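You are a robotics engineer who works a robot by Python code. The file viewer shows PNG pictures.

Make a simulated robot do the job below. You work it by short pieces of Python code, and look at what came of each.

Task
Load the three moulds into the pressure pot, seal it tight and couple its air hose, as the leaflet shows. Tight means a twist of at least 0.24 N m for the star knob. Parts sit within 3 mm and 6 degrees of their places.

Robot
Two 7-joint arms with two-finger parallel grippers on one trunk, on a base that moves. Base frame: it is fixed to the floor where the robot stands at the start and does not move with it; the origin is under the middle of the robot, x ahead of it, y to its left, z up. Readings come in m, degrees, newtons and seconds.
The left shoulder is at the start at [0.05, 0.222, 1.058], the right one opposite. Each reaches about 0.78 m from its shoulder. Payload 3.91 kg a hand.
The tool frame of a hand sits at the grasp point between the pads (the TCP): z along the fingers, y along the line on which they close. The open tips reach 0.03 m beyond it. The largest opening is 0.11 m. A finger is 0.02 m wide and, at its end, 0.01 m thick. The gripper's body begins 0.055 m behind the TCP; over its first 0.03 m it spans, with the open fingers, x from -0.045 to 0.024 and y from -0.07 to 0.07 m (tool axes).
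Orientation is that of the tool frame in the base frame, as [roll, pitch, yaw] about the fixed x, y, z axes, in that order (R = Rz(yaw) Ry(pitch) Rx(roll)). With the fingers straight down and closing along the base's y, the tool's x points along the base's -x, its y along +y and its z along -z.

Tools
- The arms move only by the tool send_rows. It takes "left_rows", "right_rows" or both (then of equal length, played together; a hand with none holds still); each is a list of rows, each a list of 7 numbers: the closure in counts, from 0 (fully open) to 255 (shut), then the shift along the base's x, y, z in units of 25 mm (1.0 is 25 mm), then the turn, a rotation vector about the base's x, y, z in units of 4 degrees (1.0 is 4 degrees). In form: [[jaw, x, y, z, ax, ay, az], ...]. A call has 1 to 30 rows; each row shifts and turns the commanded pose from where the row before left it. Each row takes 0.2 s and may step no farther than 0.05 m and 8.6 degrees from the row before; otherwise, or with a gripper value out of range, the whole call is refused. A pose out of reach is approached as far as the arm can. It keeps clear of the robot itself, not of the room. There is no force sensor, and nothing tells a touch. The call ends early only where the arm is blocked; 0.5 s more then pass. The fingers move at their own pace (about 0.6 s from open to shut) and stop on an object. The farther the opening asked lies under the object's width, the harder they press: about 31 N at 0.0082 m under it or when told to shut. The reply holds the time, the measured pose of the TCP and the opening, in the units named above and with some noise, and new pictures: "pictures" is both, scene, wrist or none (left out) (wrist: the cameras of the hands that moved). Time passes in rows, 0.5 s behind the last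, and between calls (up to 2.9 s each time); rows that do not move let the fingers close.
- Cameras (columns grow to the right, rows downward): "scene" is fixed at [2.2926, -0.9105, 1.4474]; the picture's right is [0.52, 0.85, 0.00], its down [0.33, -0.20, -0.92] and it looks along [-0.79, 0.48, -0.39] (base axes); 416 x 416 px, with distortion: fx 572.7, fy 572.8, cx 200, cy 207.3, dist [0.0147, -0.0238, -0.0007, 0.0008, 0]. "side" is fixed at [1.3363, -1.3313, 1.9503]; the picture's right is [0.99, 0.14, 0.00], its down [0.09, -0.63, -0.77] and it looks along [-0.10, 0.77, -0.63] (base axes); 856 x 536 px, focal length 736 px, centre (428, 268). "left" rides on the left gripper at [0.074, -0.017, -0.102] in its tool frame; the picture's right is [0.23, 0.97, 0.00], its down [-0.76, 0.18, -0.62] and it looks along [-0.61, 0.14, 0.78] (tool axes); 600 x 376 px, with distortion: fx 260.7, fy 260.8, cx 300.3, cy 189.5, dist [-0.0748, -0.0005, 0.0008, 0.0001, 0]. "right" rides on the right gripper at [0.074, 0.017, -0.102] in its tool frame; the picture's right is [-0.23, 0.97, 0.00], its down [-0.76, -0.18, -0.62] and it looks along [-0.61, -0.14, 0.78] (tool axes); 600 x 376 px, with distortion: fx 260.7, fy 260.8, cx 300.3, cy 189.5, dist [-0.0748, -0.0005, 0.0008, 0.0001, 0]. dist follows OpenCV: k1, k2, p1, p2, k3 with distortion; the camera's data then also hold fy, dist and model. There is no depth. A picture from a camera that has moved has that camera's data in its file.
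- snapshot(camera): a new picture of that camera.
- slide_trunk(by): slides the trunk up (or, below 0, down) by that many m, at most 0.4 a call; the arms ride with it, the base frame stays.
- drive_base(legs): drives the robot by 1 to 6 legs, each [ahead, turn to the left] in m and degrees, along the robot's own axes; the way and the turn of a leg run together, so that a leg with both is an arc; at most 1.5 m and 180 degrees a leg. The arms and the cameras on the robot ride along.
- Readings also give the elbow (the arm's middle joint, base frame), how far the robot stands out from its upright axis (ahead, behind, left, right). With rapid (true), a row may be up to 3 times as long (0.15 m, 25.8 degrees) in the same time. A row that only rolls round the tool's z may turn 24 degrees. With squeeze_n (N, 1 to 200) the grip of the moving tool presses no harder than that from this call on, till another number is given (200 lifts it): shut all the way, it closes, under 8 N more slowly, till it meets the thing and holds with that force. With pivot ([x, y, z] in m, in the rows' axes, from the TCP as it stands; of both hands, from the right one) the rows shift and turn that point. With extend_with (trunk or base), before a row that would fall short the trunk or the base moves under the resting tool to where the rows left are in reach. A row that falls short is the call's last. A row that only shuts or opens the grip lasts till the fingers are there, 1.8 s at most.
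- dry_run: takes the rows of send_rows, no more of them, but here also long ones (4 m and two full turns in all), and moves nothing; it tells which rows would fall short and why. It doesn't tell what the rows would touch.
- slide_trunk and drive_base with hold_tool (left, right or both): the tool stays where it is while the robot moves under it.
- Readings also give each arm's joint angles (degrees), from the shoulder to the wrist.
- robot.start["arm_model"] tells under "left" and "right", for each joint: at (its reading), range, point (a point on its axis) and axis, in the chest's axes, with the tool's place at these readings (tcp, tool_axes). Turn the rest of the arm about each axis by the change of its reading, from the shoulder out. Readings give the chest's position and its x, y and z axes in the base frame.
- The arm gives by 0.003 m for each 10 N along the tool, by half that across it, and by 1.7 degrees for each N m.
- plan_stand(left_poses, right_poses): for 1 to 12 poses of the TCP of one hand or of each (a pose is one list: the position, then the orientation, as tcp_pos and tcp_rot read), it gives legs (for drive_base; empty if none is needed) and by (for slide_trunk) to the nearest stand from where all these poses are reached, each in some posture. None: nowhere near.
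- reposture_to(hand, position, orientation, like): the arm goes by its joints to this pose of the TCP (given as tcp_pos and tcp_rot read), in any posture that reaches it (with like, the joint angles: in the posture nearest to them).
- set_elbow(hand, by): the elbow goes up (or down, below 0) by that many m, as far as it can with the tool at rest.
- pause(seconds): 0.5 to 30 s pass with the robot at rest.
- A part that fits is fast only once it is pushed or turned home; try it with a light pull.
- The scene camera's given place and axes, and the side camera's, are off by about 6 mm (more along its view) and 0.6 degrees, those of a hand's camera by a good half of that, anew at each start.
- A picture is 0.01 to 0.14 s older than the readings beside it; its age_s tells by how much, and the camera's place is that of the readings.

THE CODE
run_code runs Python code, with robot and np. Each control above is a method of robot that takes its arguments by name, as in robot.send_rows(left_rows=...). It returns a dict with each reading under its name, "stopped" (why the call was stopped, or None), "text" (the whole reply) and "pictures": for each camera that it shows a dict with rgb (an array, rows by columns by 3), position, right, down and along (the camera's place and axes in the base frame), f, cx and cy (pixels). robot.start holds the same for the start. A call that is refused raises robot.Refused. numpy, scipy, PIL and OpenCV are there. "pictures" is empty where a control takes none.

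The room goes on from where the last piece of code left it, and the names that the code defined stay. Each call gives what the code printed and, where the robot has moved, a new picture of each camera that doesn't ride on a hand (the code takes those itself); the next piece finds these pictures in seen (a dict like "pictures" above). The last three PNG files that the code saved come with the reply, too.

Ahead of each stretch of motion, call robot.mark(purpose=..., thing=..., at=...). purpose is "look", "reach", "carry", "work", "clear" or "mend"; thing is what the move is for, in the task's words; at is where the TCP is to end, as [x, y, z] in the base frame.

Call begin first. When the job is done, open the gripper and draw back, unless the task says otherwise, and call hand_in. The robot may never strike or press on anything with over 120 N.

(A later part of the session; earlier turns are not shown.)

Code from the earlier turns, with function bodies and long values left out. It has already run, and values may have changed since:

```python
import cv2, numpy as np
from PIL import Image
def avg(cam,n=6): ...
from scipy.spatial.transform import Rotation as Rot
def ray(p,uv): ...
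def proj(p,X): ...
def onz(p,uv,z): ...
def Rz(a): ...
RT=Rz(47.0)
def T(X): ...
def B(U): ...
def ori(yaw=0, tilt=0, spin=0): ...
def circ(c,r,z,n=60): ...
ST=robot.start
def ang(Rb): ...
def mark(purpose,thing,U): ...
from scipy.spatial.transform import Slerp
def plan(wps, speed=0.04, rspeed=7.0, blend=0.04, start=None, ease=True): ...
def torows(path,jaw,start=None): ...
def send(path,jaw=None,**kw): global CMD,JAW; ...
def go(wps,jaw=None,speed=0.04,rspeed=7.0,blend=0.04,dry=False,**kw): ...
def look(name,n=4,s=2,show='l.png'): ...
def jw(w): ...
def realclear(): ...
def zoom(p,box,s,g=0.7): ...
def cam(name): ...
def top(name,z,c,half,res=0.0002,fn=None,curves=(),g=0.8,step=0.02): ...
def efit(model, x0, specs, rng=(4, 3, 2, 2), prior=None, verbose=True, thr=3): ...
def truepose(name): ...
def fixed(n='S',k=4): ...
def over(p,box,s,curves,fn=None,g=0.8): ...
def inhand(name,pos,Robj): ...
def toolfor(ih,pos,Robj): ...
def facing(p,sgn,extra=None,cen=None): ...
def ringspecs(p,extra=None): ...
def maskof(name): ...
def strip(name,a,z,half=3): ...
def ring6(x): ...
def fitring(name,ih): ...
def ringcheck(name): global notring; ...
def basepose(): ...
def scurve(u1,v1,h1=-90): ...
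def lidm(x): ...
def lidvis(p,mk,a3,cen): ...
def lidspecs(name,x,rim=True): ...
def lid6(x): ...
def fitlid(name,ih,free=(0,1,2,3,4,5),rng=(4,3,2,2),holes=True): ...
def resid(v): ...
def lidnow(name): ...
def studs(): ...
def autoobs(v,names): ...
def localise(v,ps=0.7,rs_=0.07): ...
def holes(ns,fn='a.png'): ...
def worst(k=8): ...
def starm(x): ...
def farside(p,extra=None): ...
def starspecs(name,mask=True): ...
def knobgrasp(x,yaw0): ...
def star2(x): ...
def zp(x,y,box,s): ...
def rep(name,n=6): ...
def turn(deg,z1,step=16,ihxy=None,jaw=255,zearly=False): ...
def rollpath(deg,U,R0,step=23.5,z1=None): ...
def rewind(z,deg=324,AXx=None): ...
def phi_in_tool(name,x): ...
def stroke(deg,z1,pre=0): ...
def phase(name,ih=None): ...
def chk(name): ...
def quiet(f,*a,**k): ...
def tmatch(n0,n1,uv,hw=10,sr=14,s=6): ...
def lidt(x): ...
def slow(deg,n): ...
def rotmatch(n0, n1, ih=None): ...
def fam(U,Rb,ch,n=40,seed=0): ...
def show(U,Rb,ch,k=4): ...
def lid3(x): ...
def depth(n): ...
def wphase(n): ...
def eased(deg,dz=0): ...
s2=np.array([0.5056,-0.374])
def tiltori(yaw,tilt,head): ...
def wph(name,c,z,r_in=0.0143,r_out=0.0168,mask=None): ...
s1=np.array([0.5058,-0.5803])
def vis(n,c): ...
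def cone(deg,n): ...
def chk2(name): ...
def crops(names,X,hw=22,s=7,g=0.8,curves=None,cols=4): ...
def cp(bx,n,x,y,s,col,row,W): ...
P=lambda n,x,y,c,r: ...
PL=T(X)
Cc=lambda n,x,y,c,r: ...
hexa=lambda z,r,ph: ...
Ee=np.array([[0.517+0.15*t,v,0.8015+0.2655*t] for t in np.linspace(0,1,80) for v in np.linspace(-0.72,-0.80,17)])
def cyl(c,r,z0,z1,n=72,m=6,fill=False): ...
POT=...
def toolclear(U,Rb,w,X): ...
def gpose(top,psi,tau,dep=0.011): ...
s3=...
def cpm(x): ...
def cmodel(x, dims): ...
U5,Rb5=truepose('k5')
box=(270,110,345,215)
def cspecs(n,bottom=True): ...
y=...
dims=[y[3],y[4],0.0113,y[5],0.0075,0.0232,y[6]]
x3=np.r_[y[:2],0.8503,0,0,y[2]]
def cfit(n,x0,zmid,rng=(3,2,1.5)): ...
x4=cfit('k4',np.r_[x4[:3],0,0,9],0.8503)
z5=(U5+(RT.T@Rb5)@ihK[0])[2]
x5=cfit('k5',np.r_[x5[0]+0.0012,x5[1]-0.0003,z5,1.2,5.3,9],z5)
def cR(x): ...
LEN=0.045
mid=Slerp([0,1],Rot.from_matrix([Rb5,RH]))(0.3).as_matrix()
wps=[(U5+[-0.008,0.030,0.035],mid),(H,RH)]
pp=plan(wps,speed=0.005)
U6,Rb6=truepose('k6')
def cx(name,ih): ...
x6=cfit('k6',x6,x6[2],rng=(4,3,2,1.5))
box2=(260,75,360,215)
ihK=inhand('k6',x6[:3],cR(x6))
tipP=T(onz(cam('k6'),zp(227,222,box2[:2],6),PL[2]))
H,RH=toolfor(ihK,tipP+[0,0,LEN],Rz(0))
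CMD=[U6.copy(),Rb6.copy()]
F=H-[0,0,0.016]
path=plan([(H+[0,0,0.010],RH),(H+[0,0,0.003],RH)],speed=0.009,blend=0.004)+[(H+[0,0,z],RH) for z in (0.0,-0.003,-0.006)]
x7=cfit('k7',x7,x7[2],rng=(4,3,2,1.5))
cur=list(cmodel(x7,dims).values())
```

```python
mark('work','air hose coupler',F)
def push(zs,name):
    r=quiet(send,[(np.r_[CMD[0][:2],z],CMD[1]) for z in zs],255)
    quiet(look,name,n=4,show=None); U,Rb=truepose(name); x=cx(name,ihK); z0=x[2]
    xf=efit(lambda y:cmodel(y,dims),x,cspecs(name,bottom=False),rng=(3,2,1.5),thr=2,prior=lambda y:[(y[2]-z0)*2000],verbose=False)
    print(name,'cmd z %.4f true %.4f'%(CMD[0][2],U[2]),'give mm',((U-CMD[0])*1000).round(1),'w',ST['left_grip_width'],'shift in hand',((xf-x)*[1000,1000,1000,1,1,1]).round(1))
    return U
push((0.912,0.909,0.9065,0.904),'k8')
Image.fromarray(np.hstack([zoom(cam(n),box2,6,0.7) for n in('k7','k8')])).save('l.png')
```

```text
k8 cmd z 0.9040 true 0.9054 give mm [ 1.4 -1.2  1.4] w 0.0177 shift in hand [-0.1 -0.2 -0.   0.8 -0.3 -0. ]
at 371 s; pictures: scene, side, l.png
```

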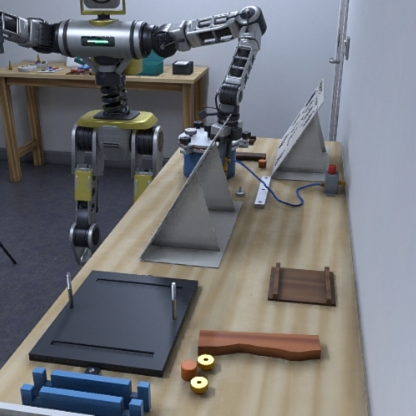

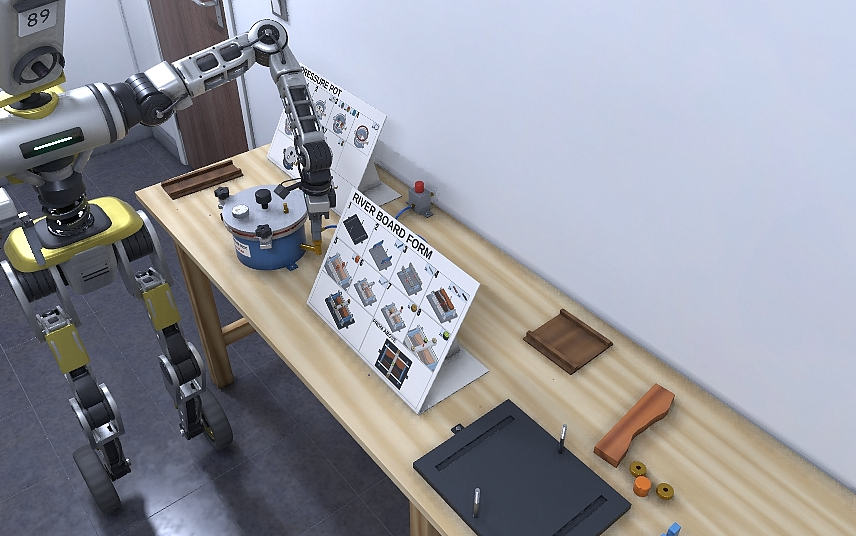

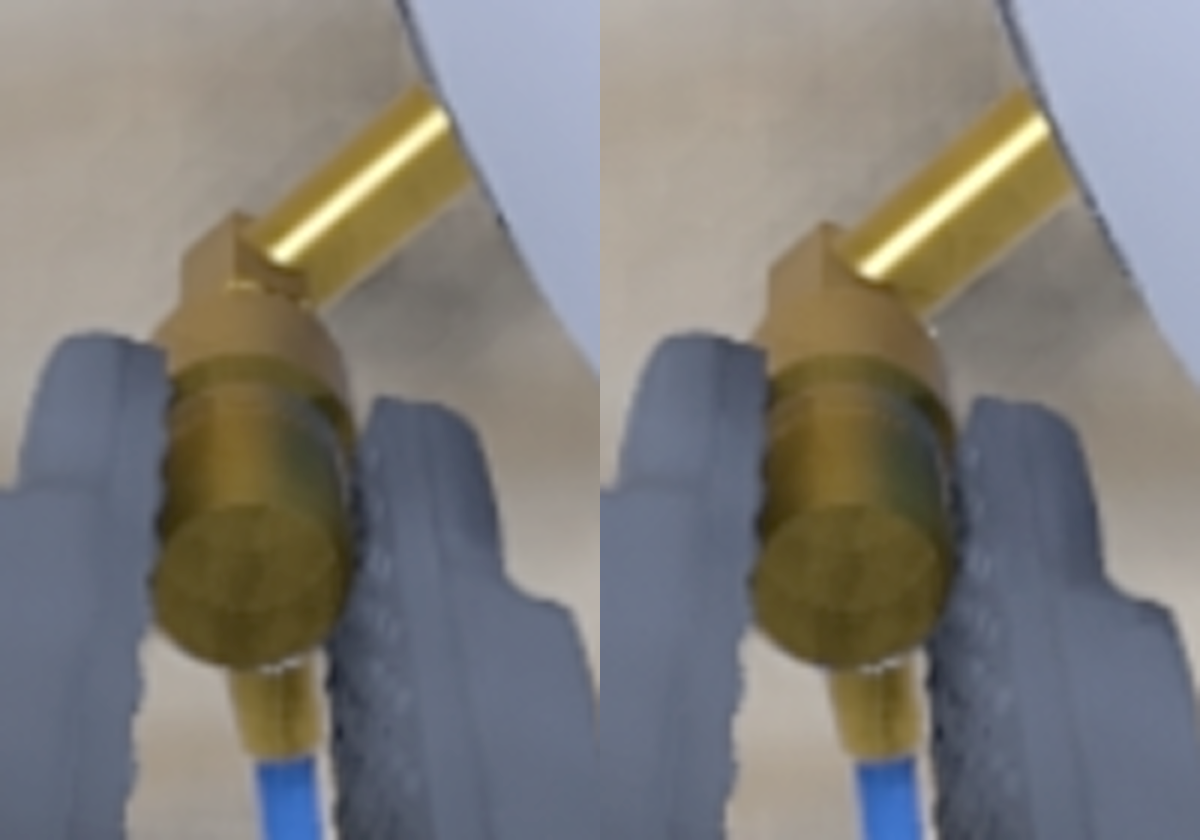

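```python
push((0.902,0.8995,0.897),'k9')
S=dict(fixed('S')); S['rgb']=avg('side',6)['rgb']
Image.fromarray(np.hstack([zoom(cam('k9'),box2,6,0.7),zoom(S,(295,215,335,271),15,0.8)])).save('l.png')
```

```text
k9 cmd z 0.8970 true 0.9010 give mm [ 2.1 -0.9  4. ] w 0.0177 shift in hand [-0.1 -0.1 -0.   0.7 -0.3  0.4]
at 372 s; pictures: scene, side, l.png
```

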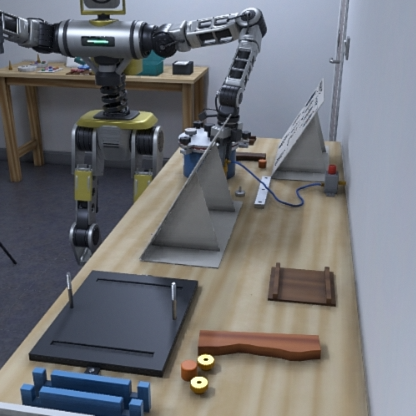

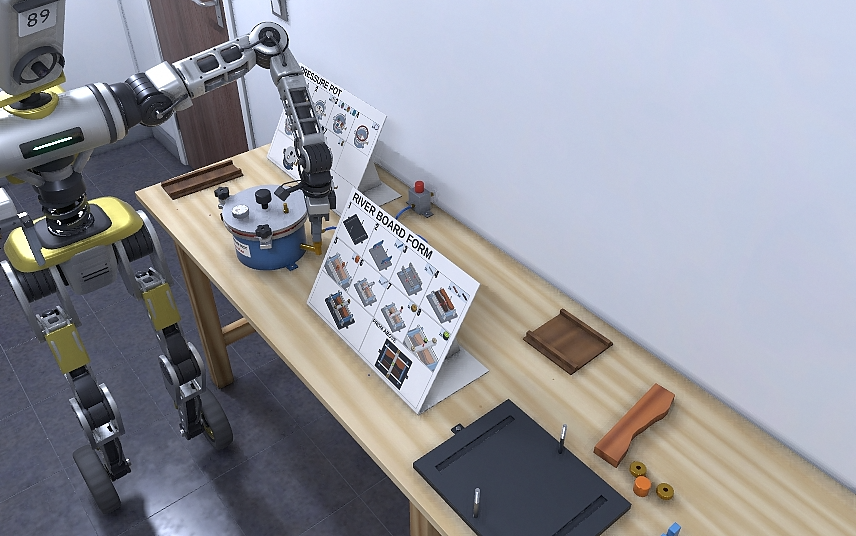

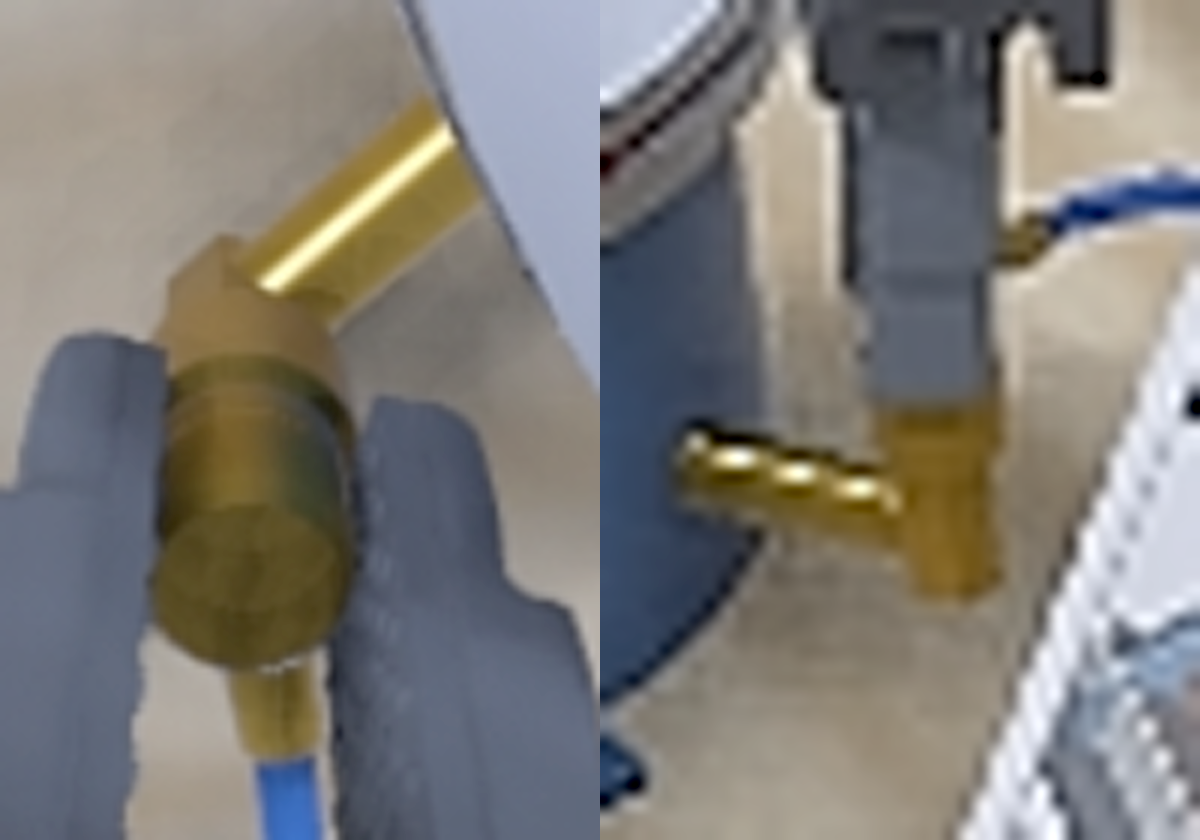

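```python
U_a=push((0.895,0.893),'k10')
if U_a[2]>0.8995:
    U_b=push((0.899,0.904,0.9065),'k11')
    Image.fromarray(np.hstack([zoom(cam(n),box2,4,0.7) for n in('k9','k10','k11')])).save('l.png')
```

```text
k10 cmd z 0.8930 true 0.9011 give mm [ 1.4 -1.5  8.1] w 0.0177 shift in hand [-0.1 -0.1 -0.   0.8 -0.3  0.3]
k11 cmd z 0.9065 true 0.9014 give mm [ 1.8 -1.2 -5.1] w 0.0177 shift in hand [-0.  -0.  -0.   0.6 -0.2  0.5]
at 374 s; pictures: scene, side, l.png
```

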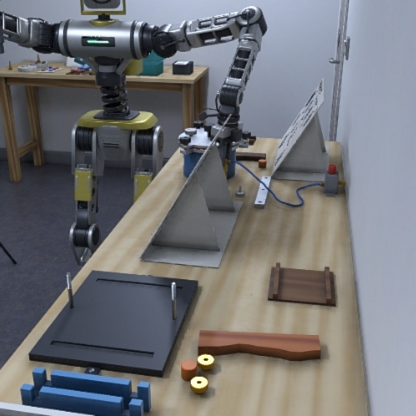

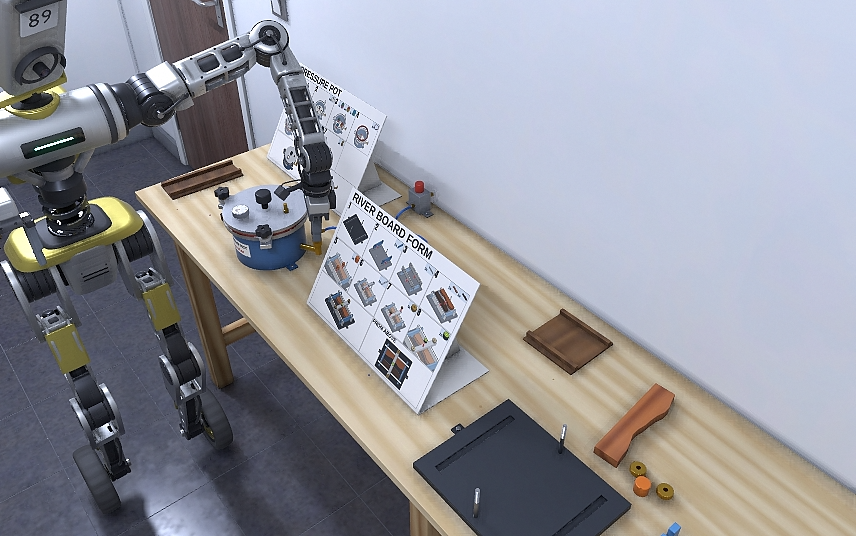

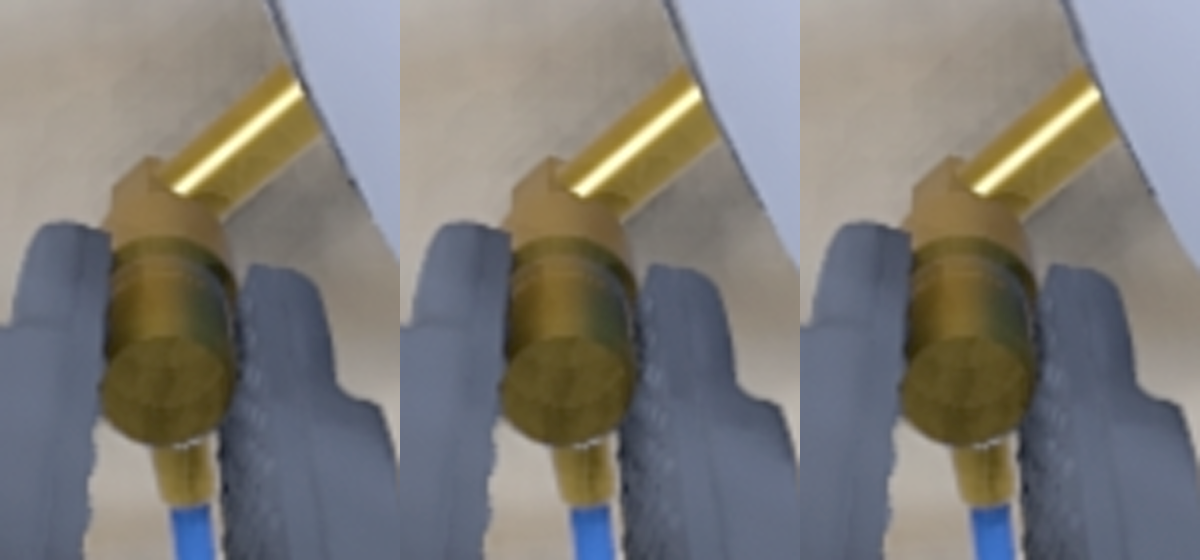

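```python
END=np.array([0.52,-0.565,1.115]); RE=ori(-25)
mark('clear','air hose coupler',END)
U0=np.r_[CMD[0][:2]+[0.0008,-0.0004],0.9025]; R0=CMD[1].copy(); zt=(RT.T@R0)[:,2]
pre=[(U0,R0)]*3
rest=plan([(U0-zt*0.045,R0),([0.625,-0.585,1.04],R0),(END,RE)],start=(U0,R0),blend=0.03)
dense=plan([(U0-zt*0.045,R0),([0.625,-0.585,1.04],R0),(END,RE)],start=(U0,R0),speed=0.005,blend=0.03)
jaws=[255,jw(0.028),jw(0.028)]+[jw(0.028) if u[2]<0.985 else 0 for u,_ in rest]
print(np.min([toolclear(u,Rb,0.028 if u[2]<0.985 else 0.11,Ee) for u,Rb in dense],0).round(3),np.min([toolclear(u,Rb,0.028 if u[2]<0.985 else 0.11,POT) for u,Rb in dense],0).round(3))
d=robot.dry_run(left_rows=torows(pre+rest,100))['text']; print(d)
if d.startswith('every'):
    r=send(pre+rest,jaws)
    p=look('end',n=8,show=None)
    Image.fromarray(zoom(cam('end'),(0,0,600,376),2,0.8)).save('l.png')
    ph={'A':(s1,0.9478,25.1),'B':(s2,0.9483,10.0),'C':(s3[:2],0.9483,3.5)}
    print({k:(wph('end',c,z),w) for k,(c,z,w) in ph.items()})
    Image.fromarray(np.hstack([top('end',z,c,0.03,0.00015,curves=[starm(np.r_[c,z,w,0.0153,0.0023,0.004])['s']],g=0.55,step=1)[:400,:400] for c,z,w in ph.values()])).save('m.png')
    S=dict(fixed('S')); S['rgb']=avg('side',6)['rgb']; Image.fromarray(zoom(S,(205,165,455,285),5,0.8)).save('s.png')
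```

```text
[0.059 0.038 0.091 0.061] [0.008 0.032 0.038 0.047]
every row is in reach
t 377.1 stopped None tcp [ 0.5196 -0.5645  1.1168] yaw,tu,tv [-25.3    0.36   0.05] w 0.1101 q [15.7, 132.9, -16.0, 134.4, -55.9, 66.0, -90.6] elb [ 0.614 -0.316  1.417]
   base [ 0.1704 -0.3034] -90.1 chest [ 0.1717 -0.3017  1.2182]
   err mm [-0.4  0.5  1.8] rot [ 0.05 -0.36 -0.3 ]
    ["left joints allow a turn about the tool's z of: [90.0, -270.0]"]
   cam-derived tcp [ 0.5201 -0.5661  1.1154] [-25.2    0.21   0.25]
{'A': (np.float64(25.5), 25.1), 'B': (np.float64(12.0), 10.0), 'C': (np.float64(71.0), 3.5)}
at 377 s; pictures: scene, side, l.png, m.png, s.png
```

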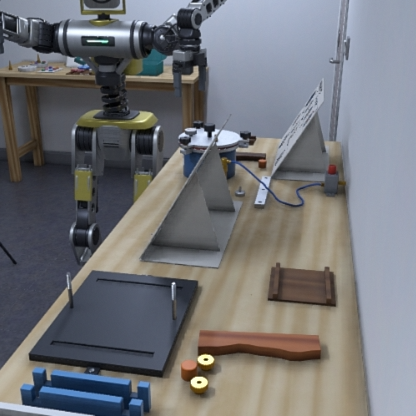

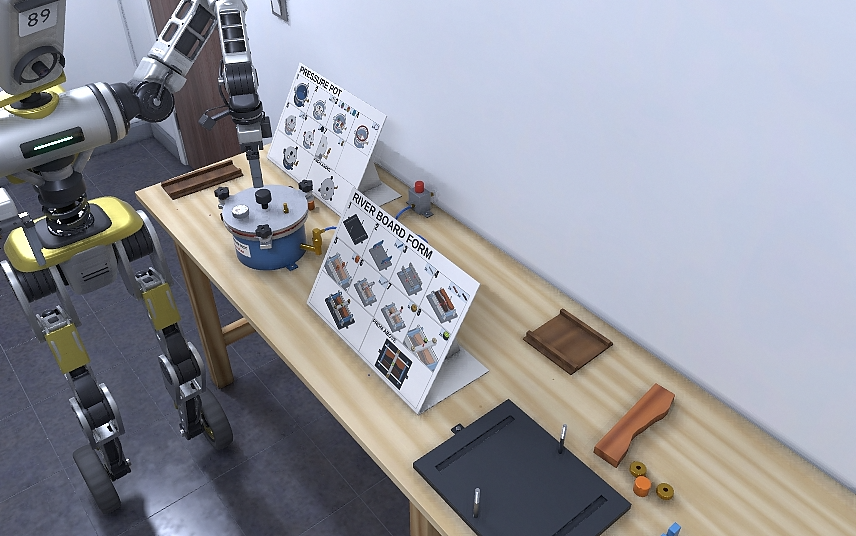

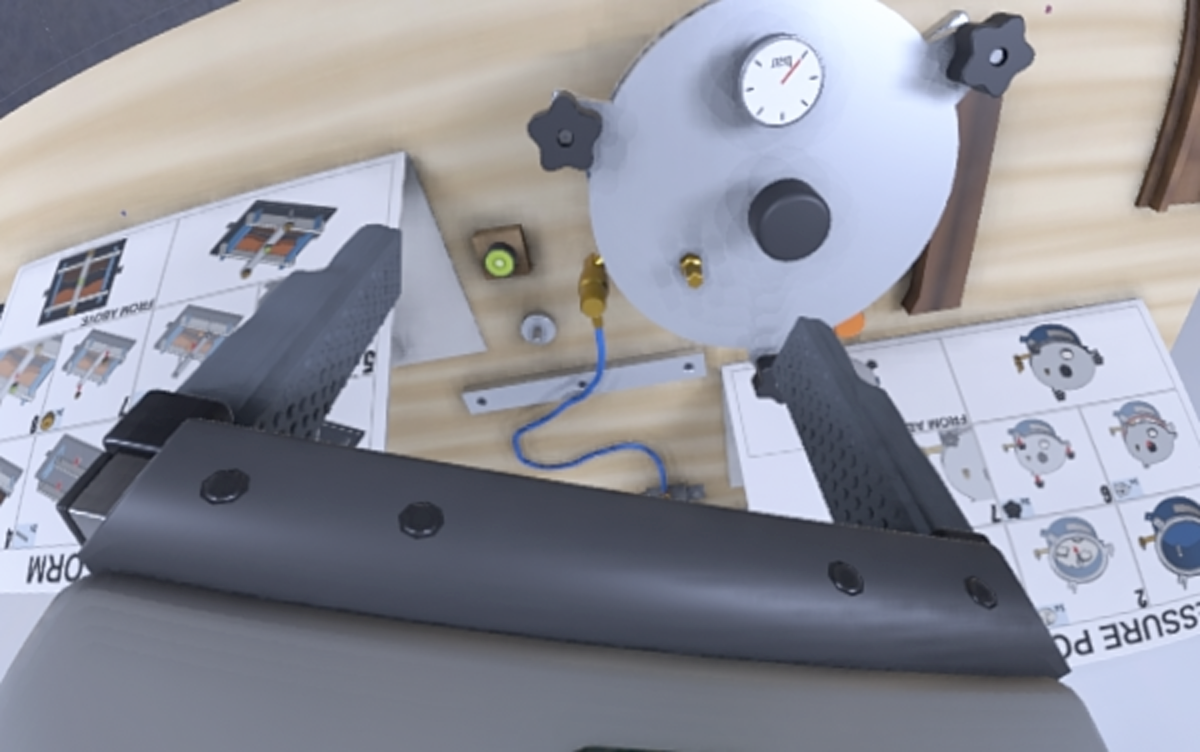

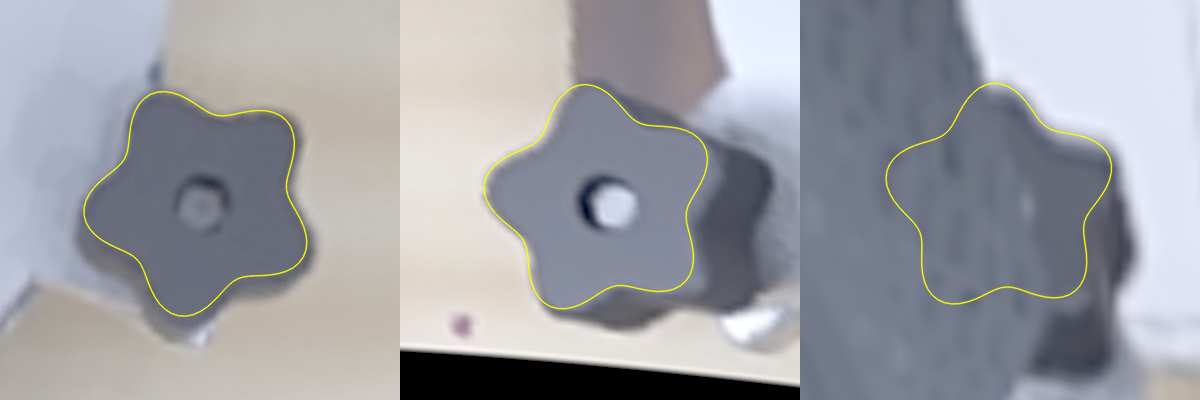

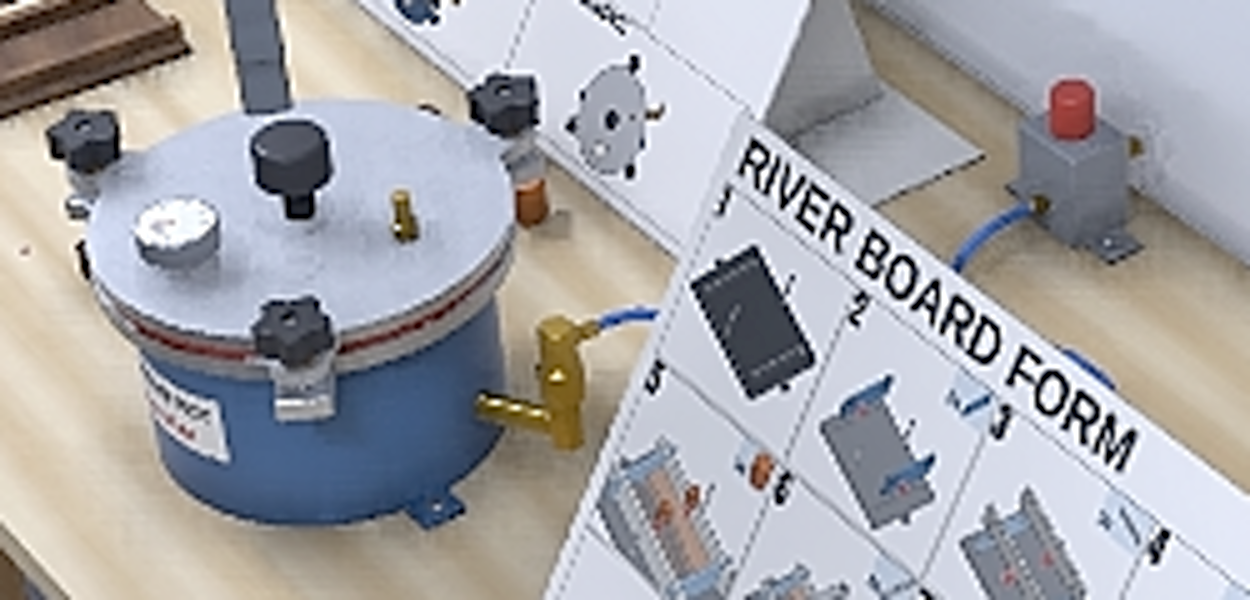

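```python
p=cam('c13')
# easel 1 plane: foot u 0.775 (z 0.8015) to top u 0.924 (z 1.064)
o=np.array([0.775,0,0.8015]); a=np.array([0.149,0,0.2625]); a/=np.linalg.norm(a); b=np.array([0,-1.0,0]); n=np.cross(a,b)
def onplane(p,uv):
    o_,d=ray(p,uv); o_=T(o_); d=T(d); return o_+d*((o-o_)@n)/(d@n)
c=onplane(p,(474,51)); res=0.00016; g=(np.arange(600)-300)*res
P=c[None,None]+(-g)[:,None,None]*a+g[None,:,None]*b
uv=proj(p,B(P.reshape(-1,3))).reshape(600,600,2).astype(np.float32)
im=cv2.remap(p['rgb'],uv[...,0],uv[...,1],cv2.INTER_CUBIC)
t=top('end',0.883,(0.60,-0.53),0.13,0.26/600,g=0.8,step=1)[:600,:600]
Image.fromarray(np.hstack([np.clip(im,0,255).astype(np.uint8),t])).save('l.png')
pe=cam('end'); mk=maskof('end')
xl=efit(lid3,[0.926,0.926,0.926,0,0],[(pe,'o','B',-1,mk),(pe,'k','gray',1,mk)],rng=(3,2,2)); print(xl)
xe=np.r_[PL[:2],0.8903,0,0,0]
Image.fromarray(over(pe,(270,110,330,185),10,list(cmodel(xe,dims).values()),g=0.8)).save('m.png')
```

```text
fit [ 0.9253  0.9254  0.9259 -0.0002 -0.    ] n [137, 27] med 0.12
[ 0.9253  0.9254  0.9259 -0.0002 -0.    ]
at 377 s; pictures: l.png, m.png
```

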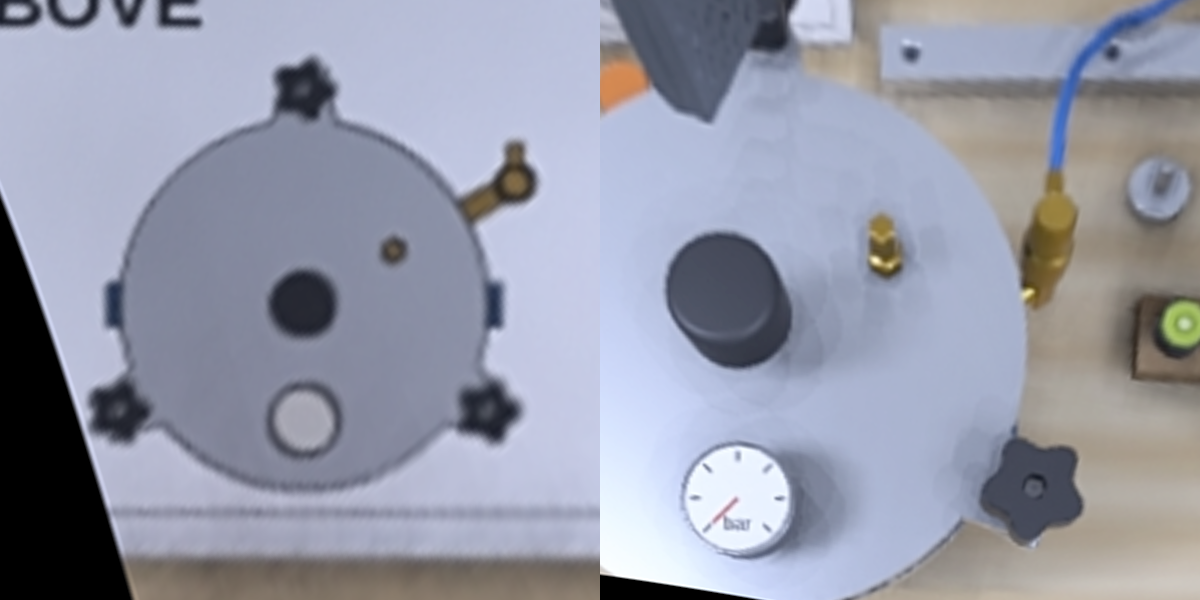

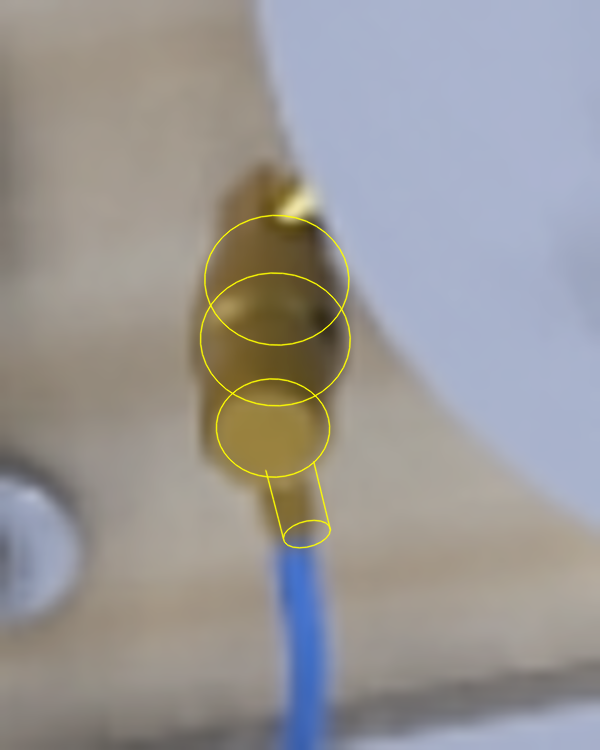

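Request:
hand_in()

```text
Handed in.
```

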